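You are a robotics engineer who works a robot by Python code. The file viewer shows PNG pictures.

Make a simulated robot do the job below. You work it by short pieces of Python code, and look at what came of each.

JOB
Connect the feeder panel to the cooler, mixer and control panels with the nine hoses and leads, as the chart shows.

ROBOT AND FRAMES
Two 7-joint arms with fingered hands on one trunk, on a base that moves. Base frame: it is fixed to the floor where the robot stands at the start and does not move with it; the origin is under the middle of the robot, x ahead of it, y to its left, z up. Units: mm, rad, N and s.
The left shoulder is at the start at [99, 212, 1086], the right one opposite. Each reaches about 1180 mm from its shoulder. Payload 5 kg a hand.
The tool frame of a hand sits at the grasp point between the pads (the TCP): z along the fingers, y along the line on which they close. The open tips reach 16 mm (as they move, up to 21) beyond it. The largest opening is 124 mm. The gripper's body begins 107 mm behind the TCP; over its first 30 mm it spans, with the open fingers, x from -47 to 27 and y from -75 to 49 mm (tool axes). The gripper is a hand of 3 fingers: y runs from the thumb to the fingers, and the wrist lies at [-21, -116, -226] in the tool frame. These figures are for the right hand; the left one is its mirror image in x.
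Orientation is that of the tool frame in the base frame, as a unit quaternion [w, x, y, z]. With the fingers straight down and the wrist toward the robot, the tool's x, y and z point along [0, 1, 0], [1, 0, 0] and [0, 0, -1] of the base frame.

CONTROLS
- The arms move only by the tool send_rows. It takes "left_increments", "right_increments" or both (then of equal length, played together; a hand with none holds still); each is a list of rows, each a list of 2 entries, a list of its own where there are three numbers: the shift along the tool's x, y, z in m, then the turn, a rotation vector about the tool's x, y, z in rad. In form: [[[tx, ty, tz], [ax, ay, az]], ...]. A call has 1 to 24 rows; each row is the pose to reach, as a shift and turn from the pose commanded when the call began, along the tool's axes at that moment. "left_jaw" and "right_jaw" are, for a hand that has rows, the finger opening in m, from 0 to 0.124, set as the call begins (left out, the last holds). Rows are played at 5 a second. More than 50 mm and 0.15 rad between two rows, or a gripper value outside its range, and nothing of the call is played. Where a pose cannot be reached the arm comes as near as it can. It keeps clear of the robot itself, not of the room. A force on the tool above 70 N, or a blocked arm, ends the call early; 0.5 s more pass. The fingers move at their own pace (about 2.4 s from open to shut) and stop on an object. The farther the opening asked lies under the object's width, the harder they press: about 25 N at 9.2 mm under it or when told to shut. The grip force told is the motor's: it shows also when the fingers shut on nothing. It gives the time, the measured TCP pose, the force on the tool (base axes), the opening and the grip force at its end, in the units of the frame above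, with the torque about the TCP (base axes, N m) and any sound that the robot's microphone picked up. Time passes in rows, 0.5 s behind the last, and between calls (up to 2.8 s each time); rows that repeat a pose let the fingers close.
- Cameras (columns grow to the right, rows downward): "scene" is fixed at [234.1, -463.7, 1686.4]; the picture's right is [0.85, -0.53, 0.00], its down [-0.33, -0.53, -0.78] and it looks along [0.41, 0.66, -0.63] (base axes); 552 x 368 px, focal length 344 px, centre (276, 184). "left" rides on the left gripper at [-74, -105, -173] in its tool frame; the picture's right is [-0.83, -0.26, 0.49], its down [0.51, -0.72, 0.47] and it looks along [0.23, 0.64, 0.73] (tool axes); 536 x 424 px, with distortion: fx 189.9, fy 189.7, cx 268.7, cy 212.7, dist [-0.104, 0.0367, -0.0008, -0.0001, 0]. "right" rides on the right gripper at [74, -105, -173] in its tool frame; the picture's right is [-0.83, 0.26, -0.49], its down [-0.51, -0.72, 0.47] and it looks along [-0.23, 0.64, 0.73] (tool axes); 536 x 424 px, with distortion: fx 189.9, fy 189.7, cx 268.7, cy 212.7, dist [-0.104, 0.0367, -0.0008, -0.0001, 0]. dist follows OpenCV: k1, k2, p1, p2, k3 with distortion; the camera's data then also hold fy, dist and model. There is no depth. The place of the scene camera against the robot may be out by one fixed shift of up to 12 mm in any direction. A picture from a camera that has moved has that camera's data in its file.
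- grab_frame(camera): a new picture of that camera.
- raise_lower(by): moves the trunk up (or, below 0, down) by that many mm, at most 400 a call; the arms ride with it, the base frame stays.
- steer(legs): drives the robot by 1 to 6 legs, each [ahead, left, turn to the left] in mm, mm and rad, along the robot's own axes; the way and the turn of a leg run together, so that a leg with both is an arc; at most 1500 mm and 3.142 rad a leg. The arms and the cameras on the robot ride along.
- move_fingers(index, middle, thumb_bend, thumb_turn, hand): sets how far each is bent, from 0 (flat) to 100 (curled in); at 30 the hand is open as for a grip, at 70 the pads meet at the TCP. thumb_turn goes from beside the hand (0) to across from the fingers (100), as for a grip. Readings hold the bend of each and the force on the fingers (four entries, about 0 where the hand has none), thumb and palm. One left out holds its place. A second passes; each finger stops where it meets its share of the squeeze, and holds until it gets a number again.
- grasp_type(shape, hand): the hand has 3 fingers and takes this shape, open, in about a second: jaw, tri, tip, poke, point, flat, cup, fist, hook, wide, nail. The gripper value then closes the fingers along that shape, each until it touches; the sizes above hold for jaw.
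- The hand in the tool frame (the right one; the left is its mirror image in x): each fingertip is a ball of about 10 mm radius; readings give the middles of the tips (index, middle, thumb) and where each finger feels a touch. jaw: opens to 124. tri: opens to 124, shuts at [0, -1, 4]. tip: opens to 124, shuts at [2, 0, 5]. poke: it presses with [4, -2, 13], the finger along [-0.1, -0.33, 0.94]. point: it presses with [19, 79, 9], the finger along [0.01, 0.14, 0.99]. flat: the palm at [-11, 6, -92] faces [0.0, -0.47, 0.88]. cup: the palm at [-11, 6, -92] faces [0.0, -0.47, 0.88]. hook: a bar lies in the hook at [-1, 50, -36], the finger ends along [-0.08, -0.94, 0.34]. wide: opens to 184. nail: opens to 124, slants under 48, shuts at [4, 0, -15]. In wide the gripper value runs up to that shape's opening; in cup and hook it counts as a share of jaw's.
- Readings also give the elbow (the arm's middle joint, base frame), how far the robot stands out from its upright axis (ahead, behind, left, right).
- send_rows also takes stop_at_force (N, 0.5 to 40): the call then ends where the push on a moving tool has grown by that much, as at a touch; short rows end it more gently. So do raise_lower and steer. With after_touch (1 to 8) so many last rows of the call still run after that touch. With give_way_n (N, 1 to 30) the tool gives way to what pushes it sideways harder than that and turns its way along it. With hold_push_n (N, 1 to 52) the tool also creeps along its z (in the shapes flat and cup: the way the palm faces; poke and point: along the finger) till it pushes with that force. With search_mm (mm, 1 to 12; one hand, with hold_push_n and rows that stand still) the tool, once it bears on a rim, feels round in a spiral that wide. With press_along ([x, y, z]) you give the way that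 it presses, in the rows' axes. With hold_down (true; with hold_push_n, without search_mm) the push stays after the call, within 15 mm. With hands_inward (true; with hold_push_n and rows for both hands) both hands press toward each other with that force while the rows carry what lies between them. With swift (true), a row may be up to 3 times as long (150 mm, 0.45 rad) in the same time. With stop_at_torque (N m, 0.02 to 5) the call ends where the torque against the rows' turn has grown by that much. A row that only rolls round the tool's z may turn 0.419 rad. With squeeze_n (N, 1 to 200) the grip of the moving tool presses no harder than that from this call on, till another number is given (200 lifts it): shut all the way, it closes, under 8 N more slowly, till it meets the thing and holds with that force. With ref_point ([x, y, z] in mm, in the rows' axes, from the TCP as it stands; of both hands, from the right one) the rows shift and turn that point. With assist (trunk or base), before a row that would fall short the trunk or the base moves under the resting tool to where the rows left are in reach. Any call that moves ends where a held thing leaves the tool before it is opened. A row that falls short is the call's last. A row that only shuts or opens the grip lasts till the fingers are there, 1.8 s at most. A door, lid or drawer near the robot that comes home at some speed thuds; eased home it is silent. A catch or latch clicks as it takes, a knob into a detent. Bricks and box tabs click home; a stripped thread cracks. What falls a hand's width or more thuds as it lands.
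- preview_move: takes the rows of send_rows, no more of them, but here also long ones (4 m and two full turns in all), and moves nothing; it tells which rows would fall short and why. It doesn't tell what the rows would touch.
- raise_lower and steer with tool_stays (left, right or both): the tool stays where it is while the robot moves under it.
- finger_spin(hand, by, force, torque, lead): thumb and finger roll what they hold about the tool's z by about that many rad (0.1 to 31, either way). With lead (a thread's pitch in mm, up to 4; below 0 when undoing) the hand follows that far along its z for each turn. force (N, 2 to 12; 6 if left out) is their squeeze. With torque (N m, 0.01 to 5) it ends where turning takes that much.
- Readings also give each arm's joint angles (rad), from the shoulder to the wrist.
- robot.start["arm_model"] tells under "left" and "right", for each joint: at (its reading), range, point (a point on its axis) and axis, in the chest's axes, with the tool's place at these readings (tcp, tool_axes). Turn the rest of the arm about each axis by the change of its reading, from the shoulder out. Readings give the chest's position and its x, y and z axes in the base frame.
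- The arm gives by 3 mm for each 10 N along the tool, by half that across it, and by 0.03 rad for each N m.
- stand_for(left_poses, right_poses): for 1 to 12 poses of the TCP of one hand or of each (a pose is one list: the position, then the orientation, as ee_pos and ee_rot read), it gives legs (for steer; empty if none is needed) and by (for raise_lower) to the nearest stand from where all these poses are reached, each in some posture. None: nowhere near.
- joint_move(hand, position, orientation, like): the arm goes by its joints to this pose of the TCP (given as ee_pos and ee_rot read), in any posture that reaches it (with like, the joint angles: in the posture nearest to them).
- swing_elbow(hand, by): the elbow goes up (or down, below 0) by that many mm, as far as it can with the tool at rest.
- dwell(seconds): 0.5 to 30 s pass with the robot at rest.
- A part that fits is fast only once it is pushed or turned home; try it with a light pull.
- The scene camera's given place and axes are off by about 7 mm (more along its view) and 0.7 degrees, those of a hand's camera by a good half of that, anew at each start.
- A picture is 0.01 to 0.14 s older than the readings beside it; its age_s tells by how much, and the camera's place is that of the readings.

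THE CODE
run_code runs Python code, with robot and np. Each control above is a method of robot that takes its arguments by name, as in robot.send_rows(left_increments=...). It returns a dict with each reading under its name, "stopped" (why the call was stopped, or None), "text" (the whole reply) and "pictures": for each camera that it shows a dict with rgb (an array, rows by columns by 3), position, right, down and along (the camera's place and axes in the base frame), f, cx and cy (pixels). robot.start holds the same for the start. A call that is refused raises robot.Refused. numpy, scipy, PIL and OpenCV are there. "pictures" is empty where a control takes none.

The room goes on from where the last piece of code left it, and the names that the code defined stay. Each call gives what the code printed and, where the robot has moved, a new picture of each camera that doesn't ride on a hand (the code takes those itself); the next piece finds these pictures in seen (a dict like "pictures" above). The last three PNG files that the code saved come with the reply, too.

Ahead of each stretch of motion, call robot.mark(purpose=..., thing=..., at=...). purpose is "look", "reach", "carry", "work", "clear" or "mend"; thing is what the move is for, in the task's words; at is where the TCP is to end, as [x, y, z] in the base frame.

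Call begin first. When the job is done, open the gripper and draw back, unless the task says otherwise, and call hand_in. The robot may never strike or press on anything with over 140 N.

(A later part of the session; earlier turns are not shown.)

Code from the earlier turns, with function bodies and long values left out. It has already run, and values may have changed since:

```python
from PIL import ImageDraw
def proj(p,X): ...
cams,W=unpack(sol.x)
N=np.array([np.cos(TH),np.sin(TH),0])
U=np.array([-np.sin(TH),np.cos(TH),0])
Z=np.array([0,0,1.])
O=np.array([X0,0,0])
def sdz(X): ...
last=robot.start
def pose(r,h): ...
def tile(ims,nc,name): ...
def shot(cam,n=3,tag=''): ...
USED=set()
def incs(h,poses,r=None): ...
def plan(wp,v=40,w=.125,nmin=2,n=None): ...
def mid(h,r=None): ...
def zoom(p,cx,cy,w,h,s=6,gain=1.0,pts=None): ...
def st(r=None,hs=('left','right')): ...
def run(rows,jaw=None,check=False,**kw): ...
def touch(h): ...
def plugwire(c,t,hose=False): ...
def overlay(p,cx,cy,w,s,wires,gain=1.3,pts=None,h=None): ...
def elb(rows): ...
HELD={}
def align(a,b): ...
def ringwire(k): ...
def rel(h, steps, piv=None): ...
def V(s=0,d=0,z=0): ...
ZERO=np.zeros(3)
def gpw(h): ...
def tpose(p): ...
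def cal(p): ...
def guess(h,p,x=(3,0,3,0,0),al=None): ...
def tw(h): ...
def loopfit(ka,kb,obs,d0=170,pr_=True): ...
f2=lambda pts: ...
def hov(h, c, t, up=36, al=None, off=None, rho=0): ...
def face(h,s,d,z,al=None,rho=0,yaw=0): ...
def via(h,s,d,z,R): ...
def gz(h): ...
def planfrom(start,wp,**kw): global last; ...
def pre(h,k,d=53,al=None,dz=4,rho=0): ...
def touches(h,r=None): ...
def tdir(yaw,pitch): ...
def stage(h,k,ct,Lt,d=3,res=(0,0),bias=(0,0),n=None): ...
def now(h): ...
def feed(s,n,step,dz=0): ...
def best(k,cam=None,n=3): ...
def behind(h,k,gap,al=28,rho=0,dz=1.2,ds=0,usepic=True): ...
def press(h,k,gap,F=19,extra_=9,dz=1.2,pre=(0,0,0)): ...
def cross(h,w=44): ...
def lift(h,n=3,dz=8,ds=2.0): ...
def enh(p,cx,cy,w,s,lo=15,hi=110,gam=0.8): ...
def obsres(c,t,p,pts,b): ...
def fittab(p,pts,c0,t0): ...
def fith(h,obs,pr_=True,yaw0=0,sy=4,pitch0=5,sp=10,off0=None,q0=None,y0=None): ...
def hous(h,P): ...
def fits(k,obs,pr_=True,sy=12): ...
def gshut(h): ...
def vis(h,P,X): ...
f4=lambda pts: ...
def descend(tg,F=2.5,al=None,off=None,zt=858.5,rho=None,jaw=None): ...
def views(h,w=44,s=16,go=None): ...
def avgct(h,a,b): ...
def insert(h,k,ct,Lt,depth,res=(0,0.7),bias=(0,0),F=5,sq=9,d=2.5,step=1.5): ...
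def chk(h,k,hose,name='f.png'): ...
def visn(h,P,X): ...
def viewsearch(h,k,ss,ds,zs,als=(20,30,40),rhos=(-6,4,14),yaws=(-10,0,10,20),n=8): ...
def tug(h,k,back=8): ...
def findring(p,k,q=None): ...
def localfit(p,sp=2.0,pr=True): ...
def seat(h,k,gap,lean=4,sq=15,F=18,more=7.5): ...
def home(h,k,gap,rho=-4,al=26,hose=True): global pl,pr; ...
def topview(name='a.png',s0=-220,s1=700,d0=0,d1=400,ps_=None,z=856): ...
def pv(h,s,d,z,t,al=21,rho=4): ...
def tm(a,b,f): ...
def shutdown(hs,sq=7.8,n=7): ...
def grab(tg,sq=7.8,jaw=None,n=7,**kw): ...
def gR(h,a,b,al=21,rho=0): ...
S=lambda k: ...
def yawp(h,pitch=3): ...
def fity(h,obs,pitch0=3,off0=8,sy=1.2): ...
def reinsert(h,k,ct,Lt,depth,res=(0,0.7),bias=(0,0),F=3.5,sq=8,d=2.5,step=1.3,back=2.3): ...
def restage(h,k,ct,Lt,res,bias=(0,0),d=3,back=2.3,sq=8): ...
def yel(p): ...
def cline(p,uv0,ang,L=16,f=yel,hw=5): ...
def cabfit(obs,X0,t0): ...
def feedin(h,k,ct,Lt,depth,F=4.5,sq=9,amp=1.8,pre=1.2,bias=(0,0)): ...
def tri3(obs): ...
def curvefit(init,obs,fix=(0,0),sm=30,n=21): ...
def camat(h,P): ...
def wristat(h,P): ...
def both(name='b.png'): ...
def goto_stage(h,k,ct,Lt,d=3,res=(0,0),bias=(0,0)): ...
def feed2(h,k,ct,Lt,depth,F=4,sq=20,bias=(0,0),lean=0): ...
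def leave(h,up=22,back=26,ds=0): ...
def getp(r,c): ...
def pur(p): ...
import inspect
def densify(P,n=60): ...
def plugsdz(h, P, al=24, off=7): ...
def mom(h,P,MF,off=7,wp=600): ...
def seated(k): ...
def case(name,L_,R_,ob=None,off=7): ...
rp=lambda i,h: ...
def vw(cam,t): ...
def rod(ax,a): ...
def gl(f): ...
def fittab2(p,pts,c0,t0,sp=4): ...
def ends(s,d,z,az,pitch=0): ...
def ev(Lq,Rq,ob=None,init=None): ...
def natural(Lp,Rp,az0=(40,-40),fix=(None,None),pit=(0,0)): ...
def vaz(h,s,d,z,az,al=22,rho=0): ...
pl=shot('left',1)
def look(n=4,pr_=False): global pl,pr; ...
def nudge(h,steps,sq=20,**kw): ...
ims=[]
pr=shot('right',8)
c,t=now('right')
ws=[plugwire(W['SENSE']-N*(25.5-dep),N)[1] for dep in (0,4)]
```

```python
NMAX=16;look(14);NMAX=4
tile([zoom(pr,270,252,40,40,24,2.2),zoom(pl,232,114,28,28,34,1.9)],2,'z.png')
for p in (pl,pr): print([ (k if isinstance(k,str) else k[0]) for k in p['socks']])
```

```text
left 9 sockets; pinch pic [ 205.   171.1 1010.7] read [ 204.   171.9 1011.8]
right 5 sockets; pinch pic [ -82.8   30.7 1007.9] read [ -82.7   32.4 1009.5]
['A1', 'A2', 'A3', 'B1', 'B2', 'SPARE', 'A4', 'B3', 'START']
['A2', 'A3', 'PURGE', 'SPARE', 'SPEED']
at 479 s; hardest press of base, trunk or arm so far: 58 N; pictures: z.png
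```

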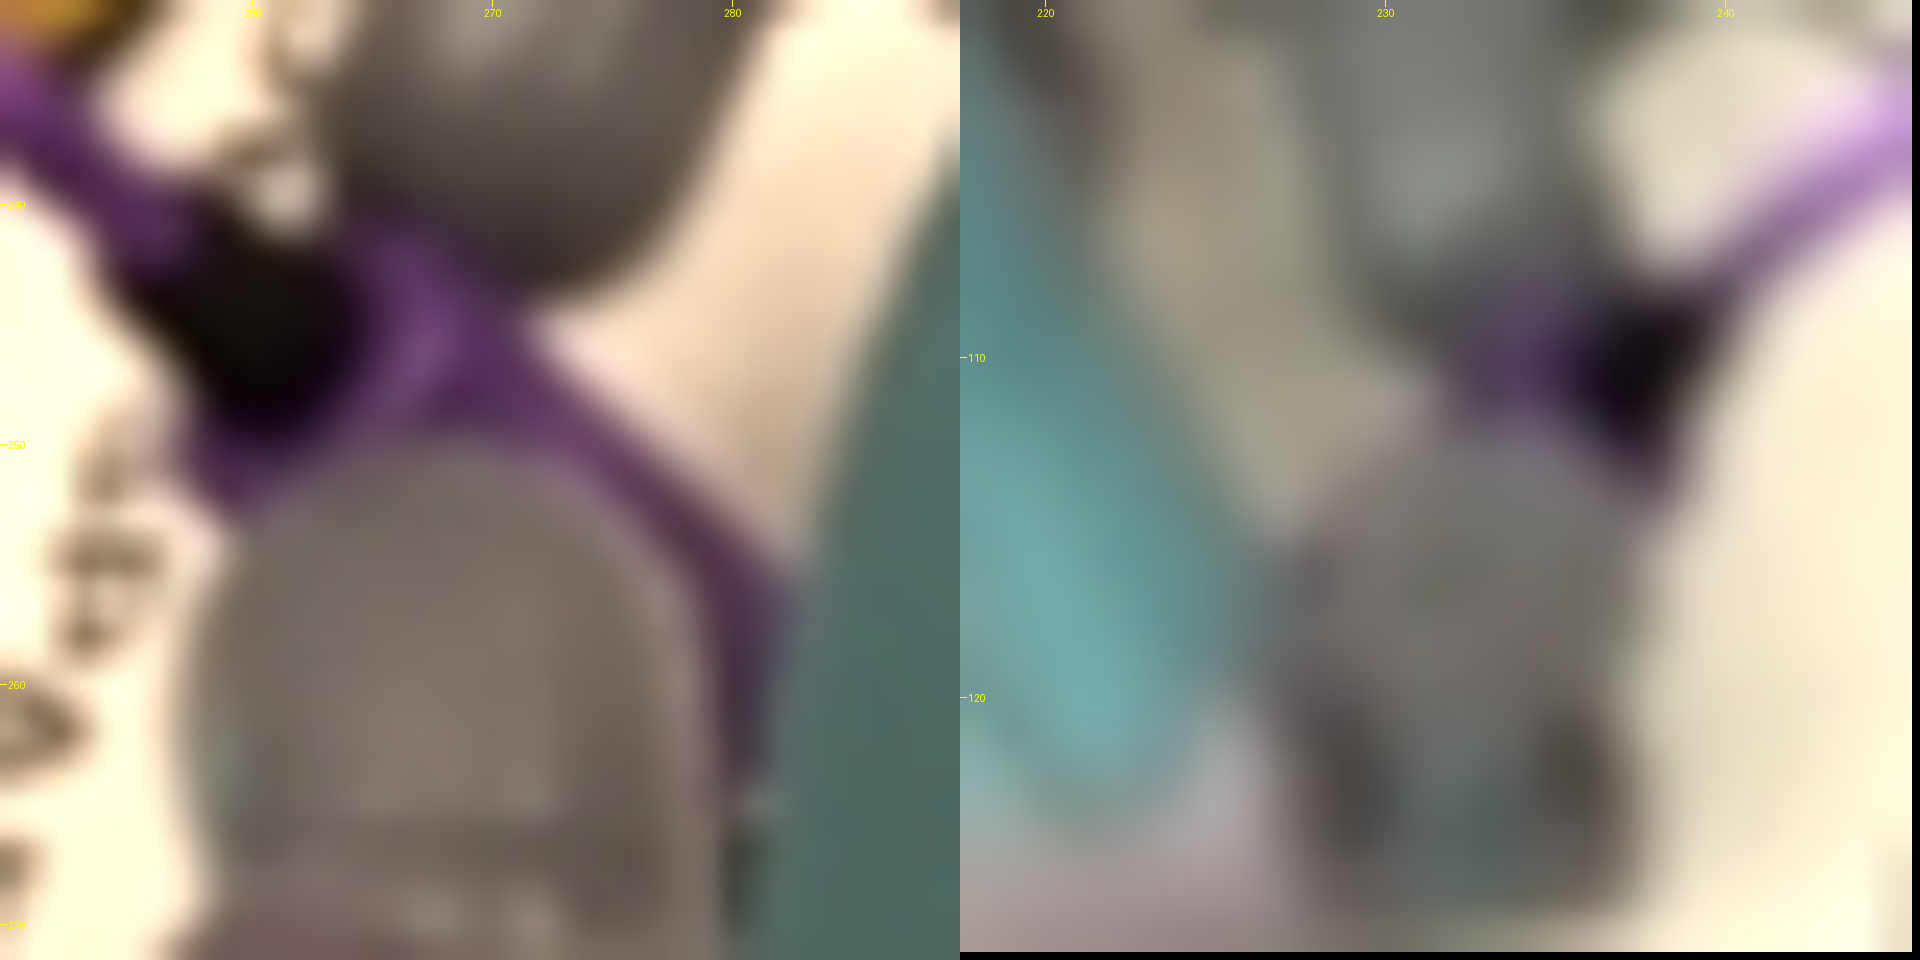

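```python
pR=[('R',(266.2,240.75)),('R',(256.4,250)),('R',(257.8,252.75)),('edge',(273.7,246.7)),('edge',(280.3,253.2)),('F',(280.25,264.4)),(-25,(256.3,240.8))]
pL=[(-25,(239.6,107.6)),('R',(234.6,107)),('R',(238.5,113.9)),('edge',(230.7,111.3)),('edge',(227.5,114.8))]
ct=fity('right',[(pr,pR),(pl,pL)],3,7,sy=2.5);print(sdz(ct[0]+26*ct[1]))
cs=fits('SENSE',[(pr,pR),(pl,pL)])
tile([overlay(pr,270,252,40,24,plugwire(*ct)+ringwire('SENSE'),2.2),overlay(pl,232,114,28,34,plugwire(*ct)+ringwire('SENSE'),1.9)],2,'z.png')
```

```text
yaw prior 0.1
right pitch,yaw,off,dy,dz [-0.37  2.02  7.57 -0.65 -0.43] bias [ 0.11  0.09  0.15 -0.72] cost 4.0 
  tip(27) [ -82.55   -3.78 1001.09] +- [0.68 0.66 0.81] dir(s,z) deg [ 1.81 -1.02] tool c,t [ 0.13 -2.28 -6.64] [-0.91  0.04  0.41]
[ -82.58   -2.78 1001.1 ]
gap,yaw,pitch [ 8.57  2.38 -0.26] mouth [-0.14 -0.27] bias [-0.03  0.27  0.19 -0.44] cost 6.8 sd [0.65 0.7  0.89]
at 479 s; hardest press of base, trunk or arm so far: 58 N; pictures: z.png
```

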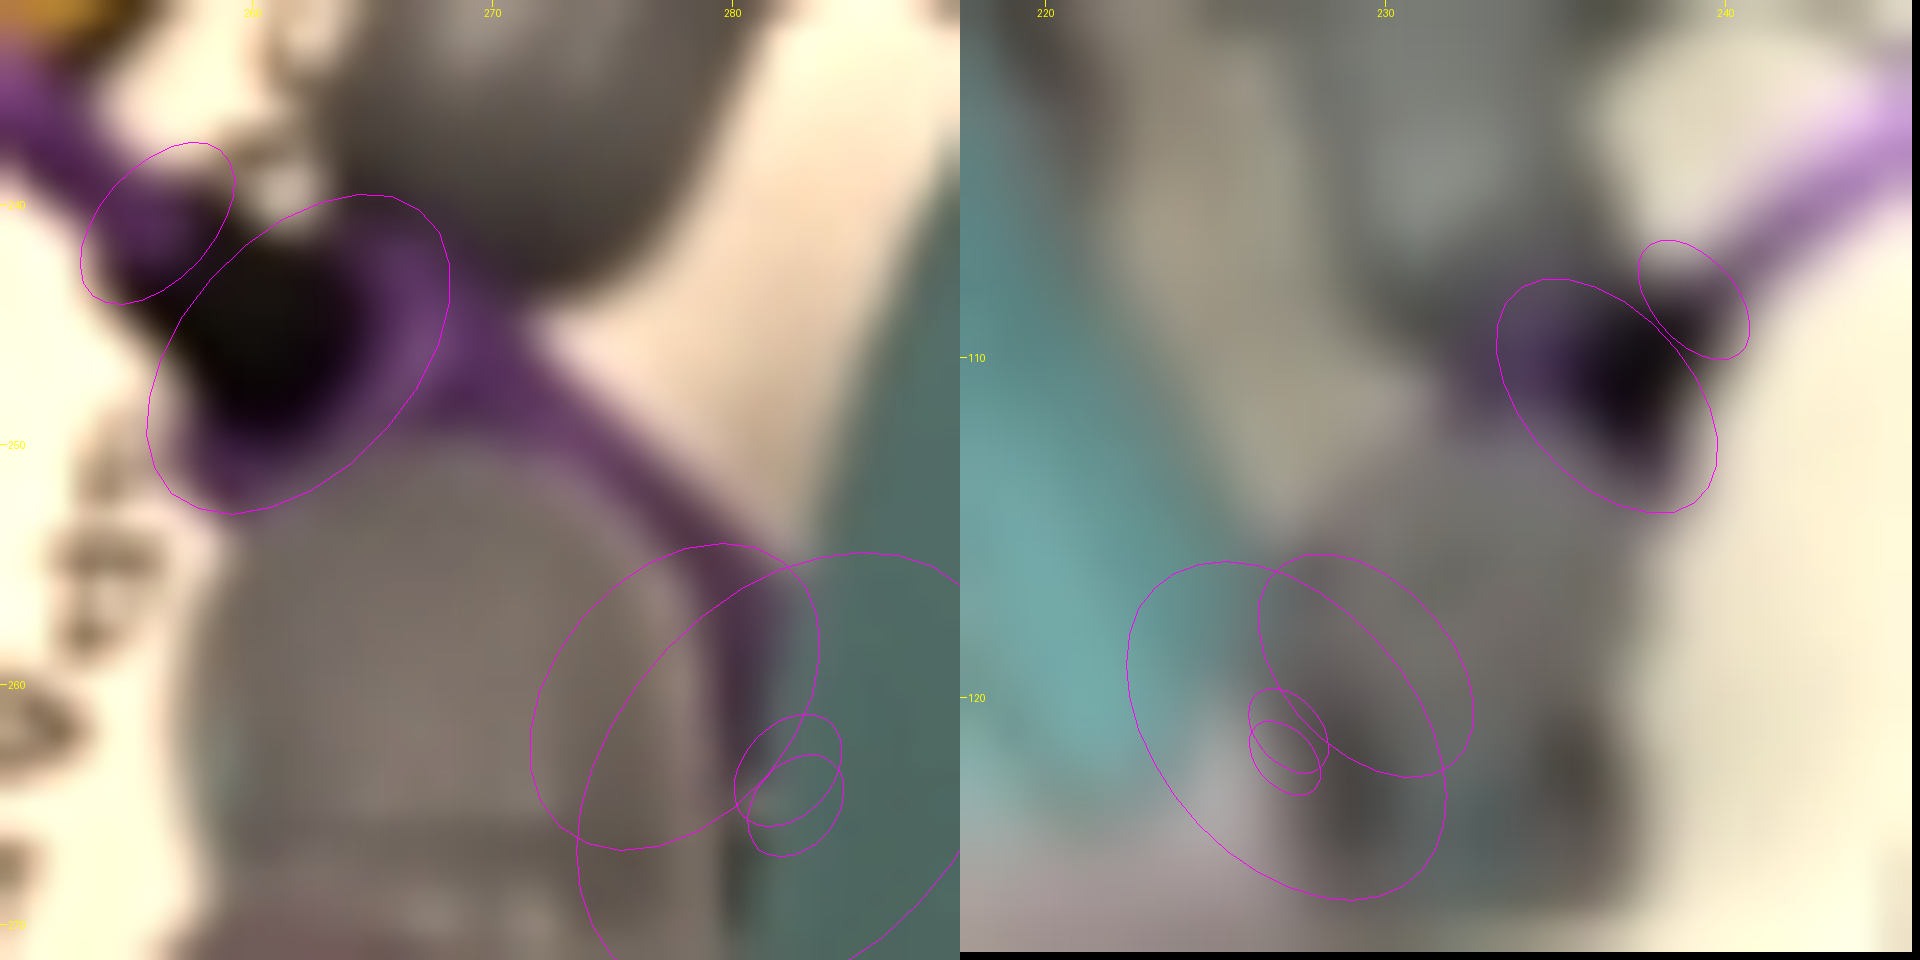

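```python
r=nudge('right',[(.7,-.5,0),(1.2,-1.3,0),(1.3,-2.2,0),(1.3,-3,0),(1.3,-3,0),(1.3,-3,0)])
NMAX=8;look(8);c,t=now('right');print(sdz(c+26*t).round(1))
ws=[plugwire(W['SENSE']-N*(25.5-dep),N)[1] for dep in (0,4,8)]
tile([overlay(pr,270,250,44,14,ws+ringwire('SENSE'),2.0),zoom(pr,270,250,44,44,14,2.3),overlay(pl,230,116,44,14,ws+ringwire('SENSE'),1.5)],3,'z.png')
```

```text
t 479.8 stopped: None
right pinch [ -82.4   31.7 1005.9] F(s,d,z) [-2.6  4.2  0.5] gap 7.2 grip 20.0 tips [7.6, 12.0, -14.0] [4.9, -17.1, -15.3] ff [15.0, 0.1, 0.2, 0.0, 18.5, 0.0] elbow [-299.  513. 1252.] q [2.129, 0.771, -1.726, 1.152, 2.114, -0.993, -1.504]
['right_touch: [[6.1, 4.9, -10.3], -, [1.9, -10.2, -8.2]]']
mean F [-3.7  3.6  0.4] torque [-0.06  0.01 -0.09]
left 9 sockets; pinch pic [ 204.9  171.3 1010.9] read [ 203.7  172.  1011.9]
right 5 sockets; pinch pic [ -81.8   30.2 1006.6] read [ -82.4   31.7 1005.9]
[ -81.3   -4.6 1001.3]
at 480 s; hardest press of base, trunk or arm so far: 58 N; pictures: scene, z.png
```

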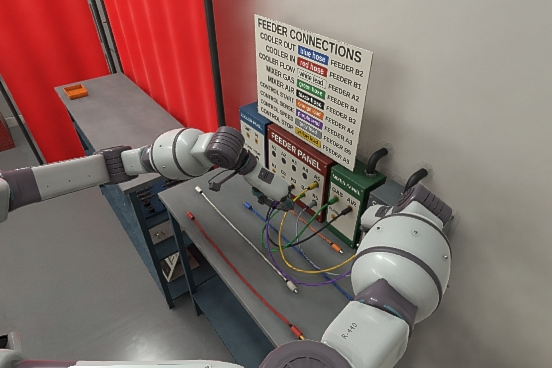

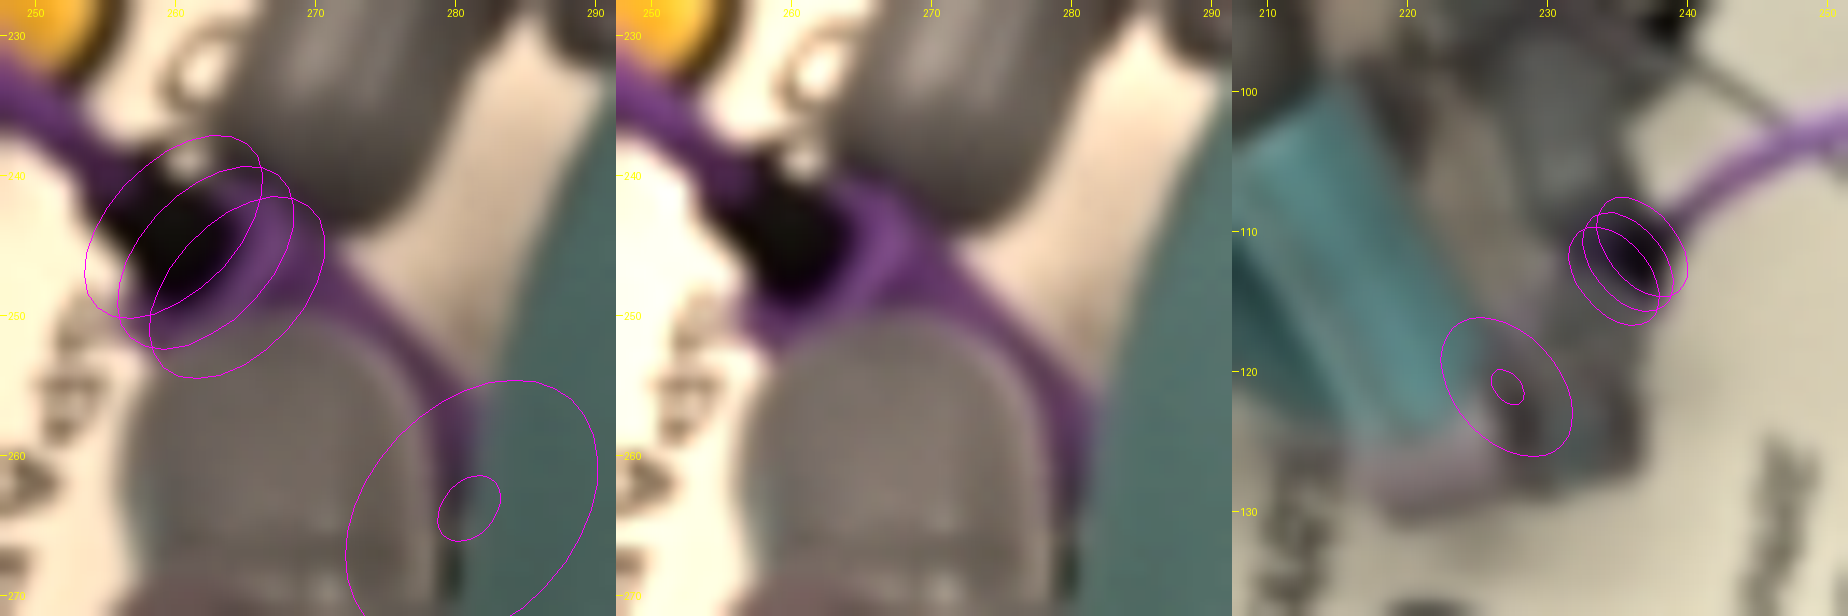

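```python
def seat(h,k,gap,lean=4,sq=15,F=18,more=7.5,ds=0,dz=0):
    n=int(np.ceil((gap+more)/1.6));steps=[(V(ds*min(1,i/2),-1.6*i,-0.05*i+dz*min(1,i/3)),-U*np.radians(min(i,4)*lean/4)) for i in range(1,n+1)]
    robot.mark(purpose='work',thing=f'press plug home in {k}',at=list((pose(last,h)[0]+gap*N).round(1)))
    r=run({h:rel(h,steps,gpw(h))},jaw={h:0},squeeze_n=sq,stop_at_force=F);st(hs=[h]);touch(h);print(sdz(O+np.array(r[h+'_wrist_torque'])).round(2),tw(h).round(1).tolist());return 'snap' in r['text']
ok=seat('right','SENSE',6.5,lean=3,sq=25,F=20,more=8,ds=-.9);print(ok);touch('left')
look(6)
ws=[plugwire(W['SENSE']-N*(25.5-dep),N)[1] for dep in (4,10.5)]
tile([overlay(pr,270,250,44,14,ws+ringwire('SENSE'),2.0),zoom(pr,270,250,44,44,14,2.3),overlay(pl,230,116,44,14,ws+ringwire('SENSE'),1.5)],3,'z.png')
```

```text
>> heard: snap
t 482.7 stopped: None
right pinch [ -82.4   20.7 1009.1] F(s,d,z) [-1.5 18.6  1.6] gap 7.1 grip 24.5 tips [6.3, 12.0, -15.5] [7.3, -17.0, -16.2] ff [24.2, 1.4, 0.0, 0.1, 27.0, 0.0] elbow [-300.  509. 1249.] q [2.114, 0.766, -1.705, 1.138, 2.1, -0.962, -1.532]
['right_touch: [[2.4, 5.2, -6.8], [-26.1, 30.4, -33.3], [2.7, -10.6, -6.6]]']
[-0.09  0.01  0.07] [[-75.4, 12.7, 1002.2], [-46.6, -1.2, 1035.7], [-91.2, 13.0, 1003.5]]
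True
['left_touch: [[-5.1, 6.1, -15.3], -, [-2.1, -7.3, -15.9]]']
left 9 sockets; pinch pic [ 205.3  172.9 1012.3] read [ 204.4  172.4 1012.3]
right 7 sockets; pinch pic [ -80.9   19.9 1008.5] read [ -82.4   20.7 1009.1]
at 483 s; hardest press of base, trunk or arm so far: 58 N; pictures: scene, z.png
```

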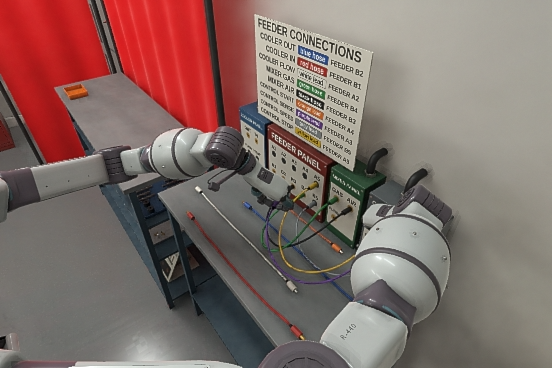

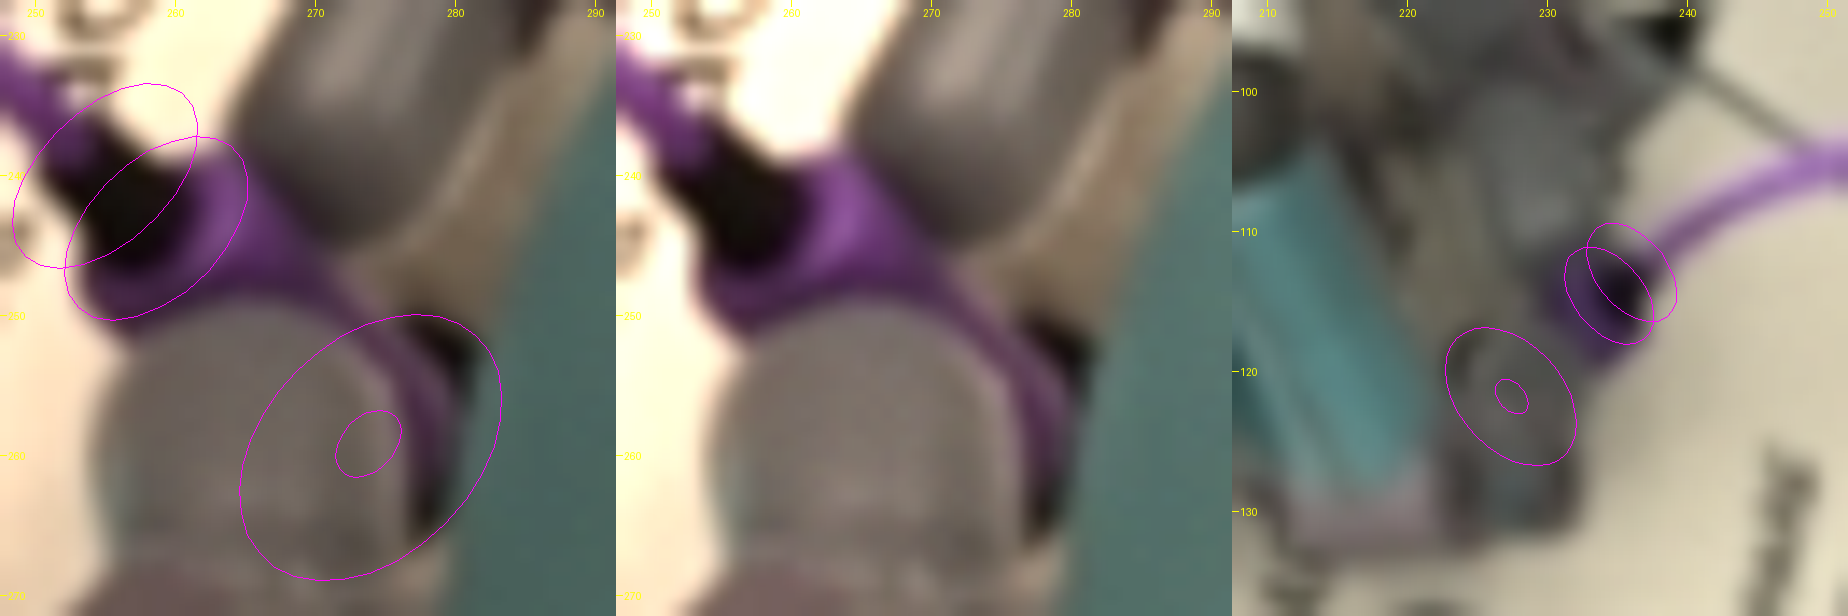

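```python
tug('right','SENSE');touch('right');USED.add('SENSE') if isinstance(USED,set) else USED.append('SENSE')
for az in (0,5,10,20,30,40,50):
    X,o=ev((322.5+35*np.sin(np.radians(-az)),4+35*np.cos(np.radians(az)),1002.3,az),(-82.2,22,1002.3,0));print(az,o.round(),X[X[:,1].argmax()].round())
for rho in (30,45,55):
    P=face('left',322.5,40,1004,22,rho);rows=plan({'left':[vaz('left',290,100,1012,35,22,rho*.7),P]},v=30,w=.12);elb(rows);print(rho,hous('left',P).round(),robot.preview_move(left_increments=incs('left',rows['left']))['text'][:200])
    print('wrist',sdz(P[0]+P[1]@np.array([21,-116,-226])).round(),'cam',sdz(P[0]+P[1]@np.array([-74,-105,-173])).round())
```

```text
t 484.3 stopped: None
right pinch [ -82.2   22.  1007.6] F(s,d,z) [-1.7 -2.6  2. ] gap 5.7 grip 24.8 tips [6.1, 12.4, -14.8] [5.2, -16.9, -16.6] ff [20.6, 0.1, 0.0, 0.0, 22.9, 0.1] elbow [-307.  512. 1248.] q [2.114, 0.78, -1.702, 1.164, 2.089, -0.951, -1.52]
['right_touch: [[-0.2, 5.2, -7.1], -, [1.0, -10.1, -5.9]]']
0 [-19.  67. -18. -64.] [137. 150. 971.]
5 [-19.  58. -19. -58.] [133. 154. 968.]
10 [-19.  49. -20. -52.] [129. 157. 966.]
20 [-20.  32. -21. -43.] [102. 163. 960.]
30 [-21.  17. -23. -35.] [ 75. 166. 955.]
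40 [-23.   5. -24. -28.] [ 69. 168. 950.]
50 [-25.  -6. -25. -22.] [ 45. 167. 946.]
left 10 rows; elbow min z [ 671.  522. 1023.] end [ 650.  508. 1026.] margin 0.70
30 [ 464.   39. 1119.] every row is in reach
left fingertips at the last pose, as now bent (base frame): [[739.0, 303.0, 1011.0], [730.0, 346.0, 1053.0], [739.0, 331.0, 997.0]]
wrist [ 523.   96. 1125.] cam [ 471.  164. 1057.]
left 11 rows; elbow min z [664. 540. 988.] end [639. 522. 992.] margin 0.69
45 [ 489.   39. 1078.] every row is in reach
left fingertips at the last pose, as now bent (base frame): [[739.0, 306.0, 1014.0], [729.0, 358.0, 1044.0], [739.0, 328.0, 994.0]]
wrist [ 547.   96. 1069.] cam [ 479.  164. 1017.]
left 12 rows; elbow min z [650. 550. 962.] end [624. 529. 969.] margin 0.63
55 [ 499.   39. 1048.] every row is in reach
left fingertips at the last pose, as now bent (base frame): [[738.0, 308.0, 1016.0], [728.0, 364.0, 1037.0], [739.0, 327.0, 993.0]]
wrist [ 555.   96. 1029.] cam [479. 164. 989.]
at 485 s; hardest press of base, trunk or arm so far: 58 N; pictures: scene
```

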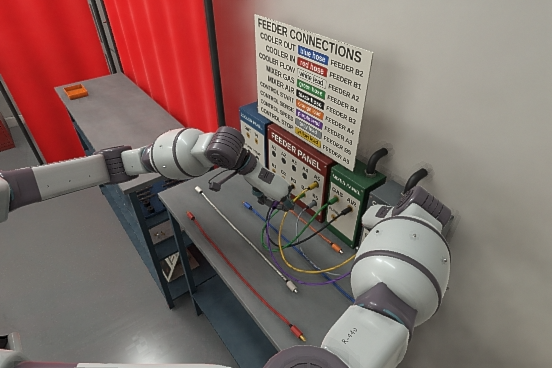

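```python
lv=leave('right',ds=0)
robot.mark(purpose='clear',thing='purple lead, plug in SENSE',at=list(lv[-1][0].round(1)))
wpR=[vaz('right',-110,120,1060,-20,24,0),vaz('right',-110,260,1020,-55,24,0),vaz('right',-40,300,940,-75,24,0),vaz('right',-10,295,915,-78,24,0)]
azL=22;sL=322.5-36*np.sin(np.radians(azL))
wpL=[vaz('left',255,160,1016,33,22,18),vaz('left',300,105,1012,28,22,40),vaz('left',sL,46,1004,azL,22,45)]
rows=planfrom({'right':lv[-1]},{'left':wpL,'right':wpR},v=34,w=.12)
n0=len(lv);rows={'right':lv+rows['right'],'left':[pose(last,'left')]*n0+rows['left']}
elb(rows);print(len(rows['left']))
for (p,R),(q,Q) in zip(rows['left'],rows['right']): print(sdz(p+R@mid('left')).round(),sdz(q+Q@mid('right')).round())
```

```text
right 19 rows; elbow min z [-305.  516. 1246.] end [-363.  575. 1258.] margin 0.28
left 19 rows; elbow min z [701. 567. 990.] end [701. 567. 990.] margin 0.62
19
[ 204.  172. 1011.] [ -82.   23. 1008.]
[ 204.  172. 1011.] [ -82.   24. 1010.]
[ 204.  172. 1011.] [ -82.   31. 1017.]
[ 204.  172. 1011.] [ -82.   48. 1030.]
[ 208.  171. 1011.] [ -85.   56. 1033.]
[ 215.  169. 1012.] [ -90.   72. 1038.]
[ 225.  166. 1013.] [ -97.   96. 1044.]
[ 236.  162. 1013.] [-102.  120. 1047.]
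[ 246.  158. 1014.] [-106.  145. 1047.]
[ 255.  152. 1014.] [-109.  171. 1045.]
[ 264.  146. 1014.] [-109.  196. 1038.]
[ 273.  138. 1014.] [-107.  221. 1029.]
[ 281.  129. 1013.] [-102.  244. 1018.]
[ 288.  117. 1012.] [ -92.  264. 1002.]
[ 295.  102. 1010.] [-75. 280. 982.]
[ 301.   83. 1008.] [-55. 290. 959.]
[ 306.   65. 1006.] [-33. 296. 936.]
[ 308.   52. 1004.] [-17. 296. 922.]
[ 309.   46. 1003.] [ -9. 296. 915.]
at 485 s; hardest press of base, trunk or arm so far: 58 N; pictures: none, as the robot has not moved
```

```python
robot.mark(purpose='carry',thing='purple lead to FEEDER A3',at=list(rows['left'][-1][0].round(1)))
r=run(rows,jaw={'right':23},check=True);st();touch('left')
NMAX=2;look(2);both()
tile([zoom(pl,257,248,44,44,20,1.5),zoom(pr,*proj(cal(pr),W['A3']-25*N)[0],44,44,20,1.8)],2,'z.png')
```

```text
t 490.7 stopped: None
left pinch [ 310.4   45.4 1002.3] F(s,d,z) [ 0.1 -0.5 -0.4] gap 8.0 grip 9.2 tips [-5.9, 12.3, -13.9] [-2.8, -18.0, -15.5] ff [9.7, 0.0, 0.0, 0.0, 10.0, 0.1] elbow [694. 568. 982.] q [1.323, 0.637, -0.744, 1.499, 1.785, -0.478, -1.073]
right pinch [ -9.8 294.7 915.2] F(s,d,z) [ 0.2 -0.1 -0.2] gap 23.9 grip 0.0 tips [4.5, 22.1, -14.0] [3.4, -22.5, -17.2] ff [0.0, 0.0, 0.1, 0.1, 0.0, 0.0] elbow [-366.  581. 1244.] q [2.152, 0.963, -1.963, 2.224, 0.642, -1.356, 1.119]
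['left_touch: [[-5.2, 6.2, -15.4], -, [-3.0, -8.6, -15.8]]']
left 10 sockets; pinch pic [ 310.4   45.5 1003.6] read [ 310.4   45.4 1002.3]
right 5 sockets; pinch pic [-10.5 294.6 914.7] read [ -9.8 294.7 915.2]
Traceback (most recent call last):
  File "code286", line 4, in <module>
    tile([zoom(pl,257,248,44,44,20,1.5),zoom(pr,*proj(cal(pr),W['A3']-25*N)[0],44,44,20,1.8)],2,'z.png')
                                        ~~~~^^^^^^^^^^^^^^^^^^^^^^^^^^^^^^^^^^^^^^^^^^^^^^^^
  File "code16", line 4, in zoom
    x0=int(cx-w/2);y0=int(cy-h/2);crop(p,max(0,x0),max(0,y0),min(p['rgb'].shape[1],x0+w),min(p['rgb'].shape[0],y0+h),'/tmp/z.bmp',s=s,gain=gain,pts=pts);return Image.open('/tmp/z.bmp').copy()
                                  ~~~~^^^^^^^^^^^^^^^^^^^^^^^^^^^^^^^^^^^^^^^^^^^^^^^^^^^^^^^^^^^^^^^^^^^^^^^^^^^^^^^^^^^^^^^^^^^^^^^^^^^^^^^^^^^^^^^^^^
  File "code2", line 10, in crop
    im=Image.fromarray(a).resize(((x1-x0)*s,(y1-y0)*s),Image.BICUBIC)
ValueError: height and width must be > 0
at 491 s; hardest press of base, trunk or arm so far: 58 N; pictures: scene, b.png
```

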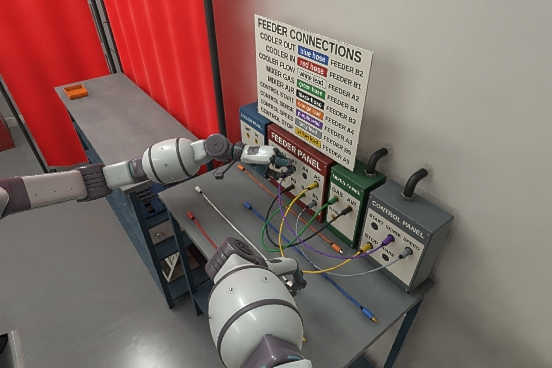

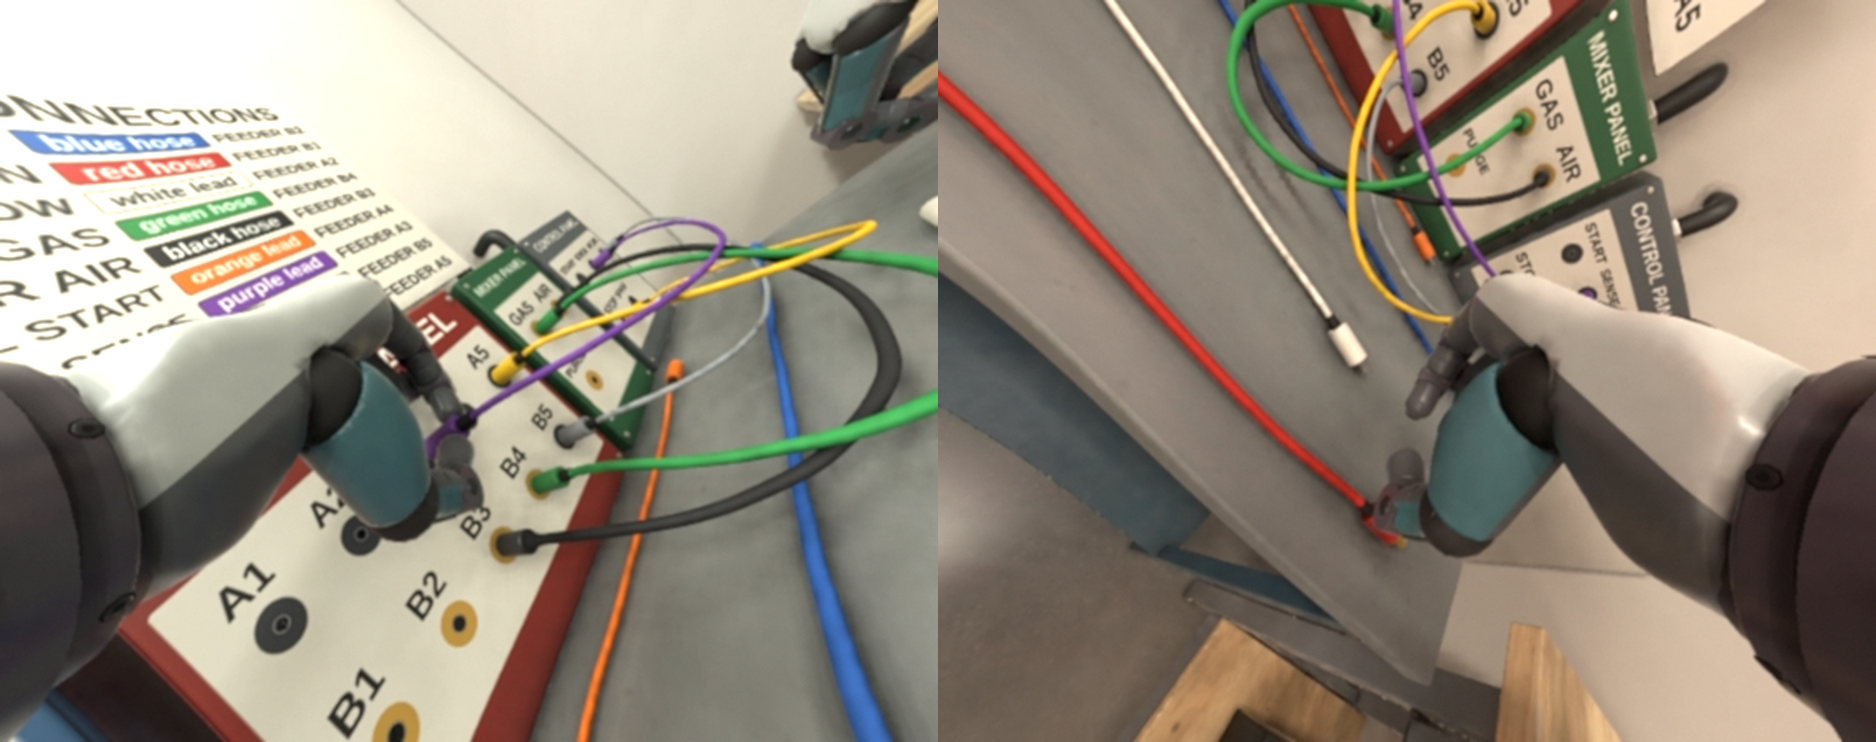

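```python
pl=shot('left',8);localfit(pl,pr=False);sc=shot('scene',12);localfit(sc)
uv=proj(cal(sc),W['A3']-25*N)[0];print(uv)
tile([zoom(pl,257,248,44,44,20,1.6),zoom(sc,*uv,30,30,30,1.5)],2,'z.png')
```

```text
scene dv [ 0.27  0.2   0.1   0.1  -0.05  0.21] cost 0.4 {'OUT': (1.0, [0.0, -0.0]), 'IN': (1.0, [0.0, -0.1]), 'A4': (1.0, [0.1, 0.1]), 'START': (1.0, [0.0, 0.0]), 'SPARE': (1.0, [-0.0, 0.0])}
[287.72 170.32]
at 491 s; hardest press of base, trunk or arm so far: 58 N; pictures: z.png
```

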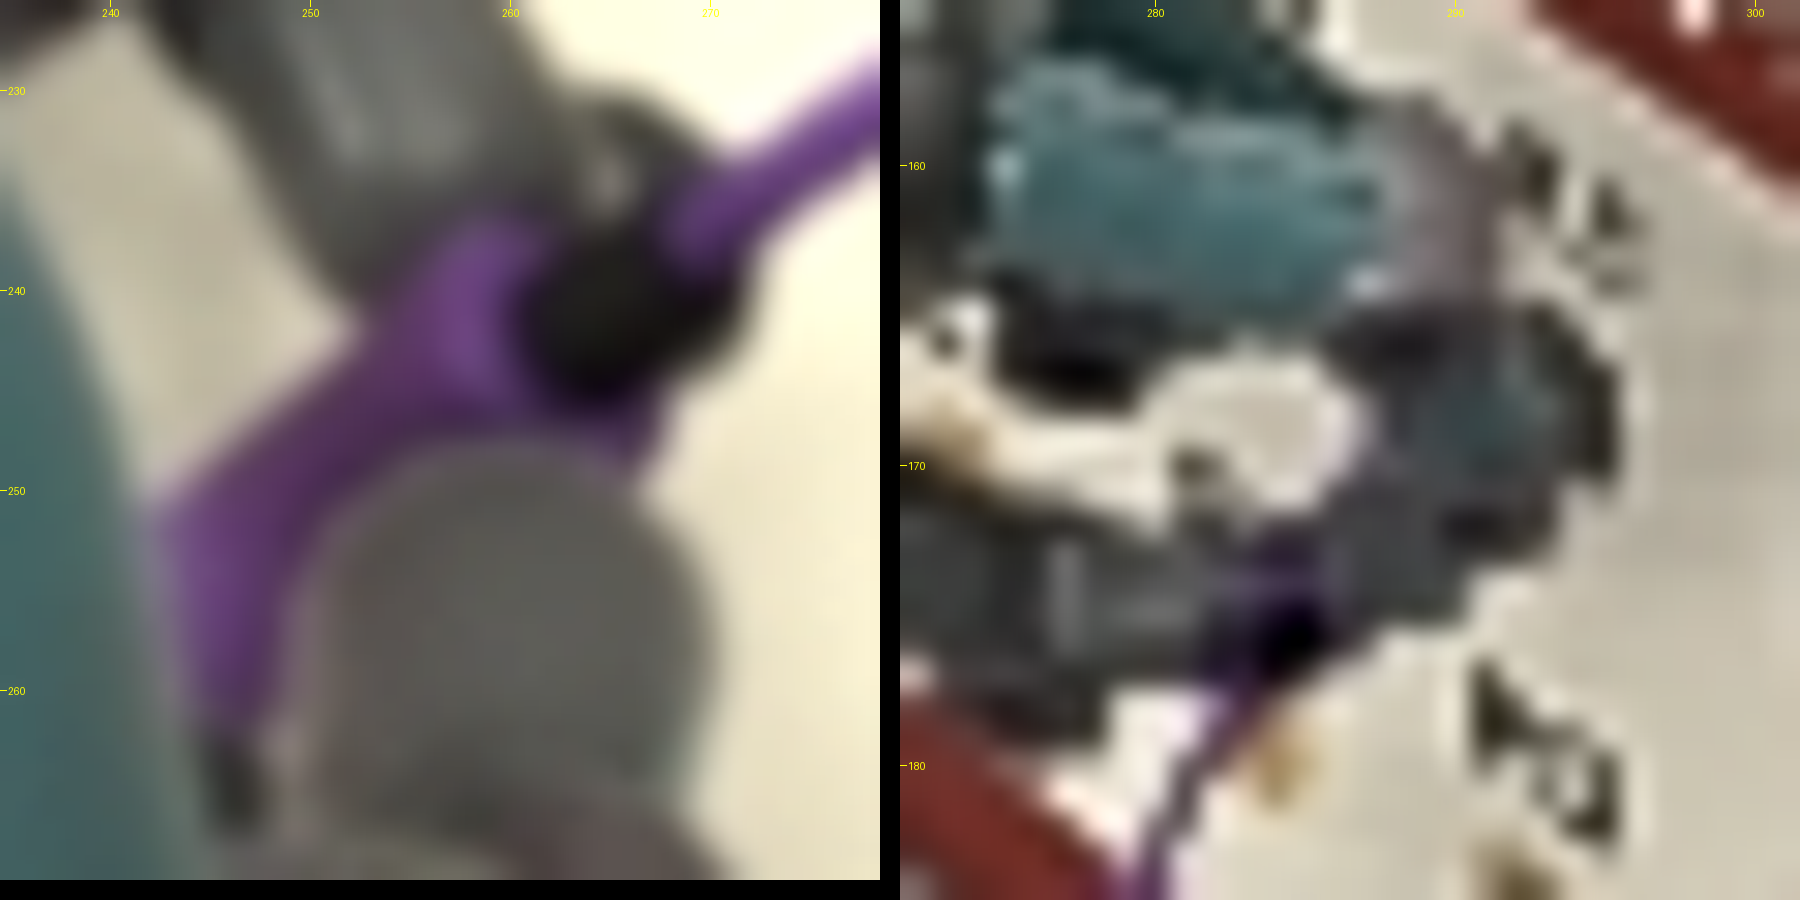

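```python
pA=[('edge',(251,243.75)),('edge',(244.5,249)),('F',(241.65,251.5)),('F',(245.25,262.4)),('R',(259.5,235.75)),('R',(268.25,246)),('R',(266.75,249.25)),(-25,(269.1,237.0))]
AL=22;ct=fity('left',[(pl,pA)],0,9);print(sdz(ct[0]+26*ct[1]))
tile([overlay(pl,257,248,44,20,plugwire(*ct)+ringwire('A3'),1.6),overlay(sc,*uv,30,30,plugwire(*ct)+ringwire('A3'),1.5)],2,'z.png')
plA=pl;HA=HELD['left']
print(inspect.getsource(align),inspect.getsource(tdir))
```

```text
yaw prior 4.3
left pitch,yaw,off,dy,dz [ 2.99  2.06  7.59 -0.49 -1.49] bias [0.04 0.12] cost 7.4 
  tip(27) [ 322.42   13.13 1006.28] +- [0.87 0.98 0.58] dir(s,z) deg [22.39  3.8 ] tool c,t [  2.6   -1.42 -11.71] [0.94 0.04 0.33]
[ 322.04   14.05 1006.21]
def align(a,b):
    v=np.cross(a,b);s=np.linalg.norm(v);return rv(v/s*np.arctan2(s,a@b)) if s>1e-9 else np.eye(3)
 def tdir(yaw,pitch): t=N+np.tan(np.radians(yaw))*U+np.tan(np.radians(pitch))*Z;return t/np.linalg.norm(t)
at 491 s; hardest press of base, trunk or arm so far: 58 N; pictures: z.png
```

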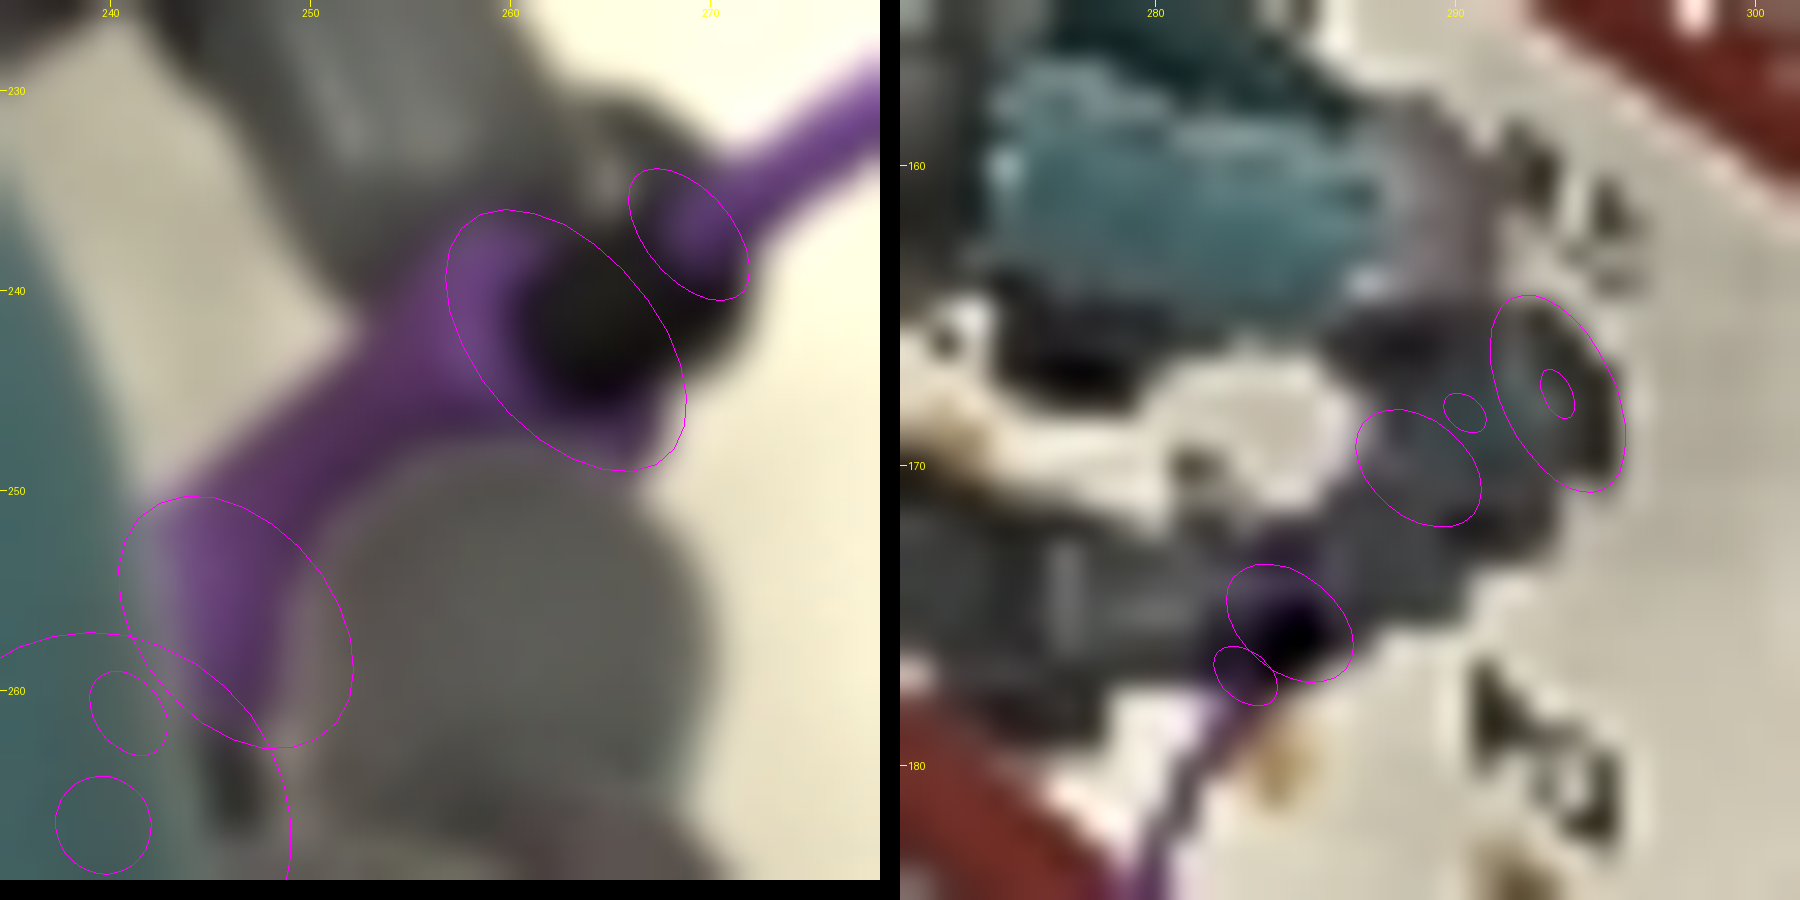

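```python
def sig(rgb):
    a=rgb[232:264,240:274].astype(float);pu=np.clip((a[...,0]+a[...,2])/2-a[...,1]-8,0,None);yy,xx=np.mgrid[232:264,240:274];return np.array([(pu*xx).sum(),(pu*yy).sum()])/pu.sum(),pu.sum()
print('before',sig(pl['rgb']))
s_,pv=stage('left','A3',ct,26,3.5,res=(5,0),n=6);rows={'left':rel('left',s_,pv)};P_un=pose(last,'left')
print(hous('left',rows['left'][-1]).round())
robot.mark(purpose='work',thing='plug into A3',at=list(rows['left'][-1][0].round(1)))
r=run(rows);st(hs=['left']);touch('left')
fr=[];s0=sig(pl['rgb'])[0];bad=False
for i in range(6):
    q=robot.grab_frame(camera='left')['pictures']['left'];g=sig(q['rgb']);fr.append(q);print(i,g[0].round(2),round(g[1]))
    if np.linalg.norm(g[0]-s0)>2.0 or np.linalg.norm(g[0]-sig(fr[0]['rgb'])[0])>0.9: bad=True;break
if bad:
    robot.mark(purpose='mend',thing='purple plug creeps: ease the lead',at=list(P_un[0].round(1)))
    r=run(plan({'left':[P_un]},v=30,w=.14,n=4));st(hs=['left']);touch('left');pl=shot('left',1)
else: pl=shot('left',2)
localfit(pl,pr=False);c,t=now('left');print('tip',sdz(c+26*t).round(1),np.degrees([t@U,t@Z]).round(1))
tile([zoom(pl,257,248,44,44,20,1.6),overlay(pl,257,248,44,20,plugwire(c,t)+ringwire('A3'),1.6)],2,'z.png')
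```

```text
before (array([254.63, 246.43]), np.float64(2968.0))
left shift [  0.4 -10.6  -3.9] turn 17.8
[ 487.   44. 1076.]
t 492.4 stopped: None
left pinch [ 320.9   38.  1001.8] F(s,d,z) [-0.1  0.5  0.2] gap 8.3 grip 8.7 tips [-5.9, 12.3, -13.9] [-1.9, -16.7, -17.7] ff [9.5, 0.0, 0.1, 0.0, 9.5, 0.0] elbow [650. 528. 993.] q [1.396, 0.518, -0.634, 1.201, 2.058, -0.946, -1.389]
['left_touch: [[-4.9, 5.9, -15.2], -, [-3.5, -7.6, -15.7]]']
0 [256.38 244.55] 2326
t 494.2 stopped: None
left pinch [ 309.2   44.8 1002.9] F(s,d,z) [-0.2  0.2 -0.5] gap 7.8 grip 8.3 tips [-5.9, 12.3, -13.9] [-3.3, -16.8, -15.2] ff [9.3, 0.0, 0.0, 0.0, 9.3, 0.0] elbow [694. 569. 983.] q [1.316, 0.63, -0.73, 1.491, 1.796, -0.492, -1.093]
['left_touch: [[-4.5, 5.7, -15.4], -, [-3.6, -8.0, -15.9]]']
tip [ 322.3   13.1 1005.4] [21.5  3.9]
at 494 s; hardest press of base, trunk or arm so far: 58 N; pictures: scene, z.png
```

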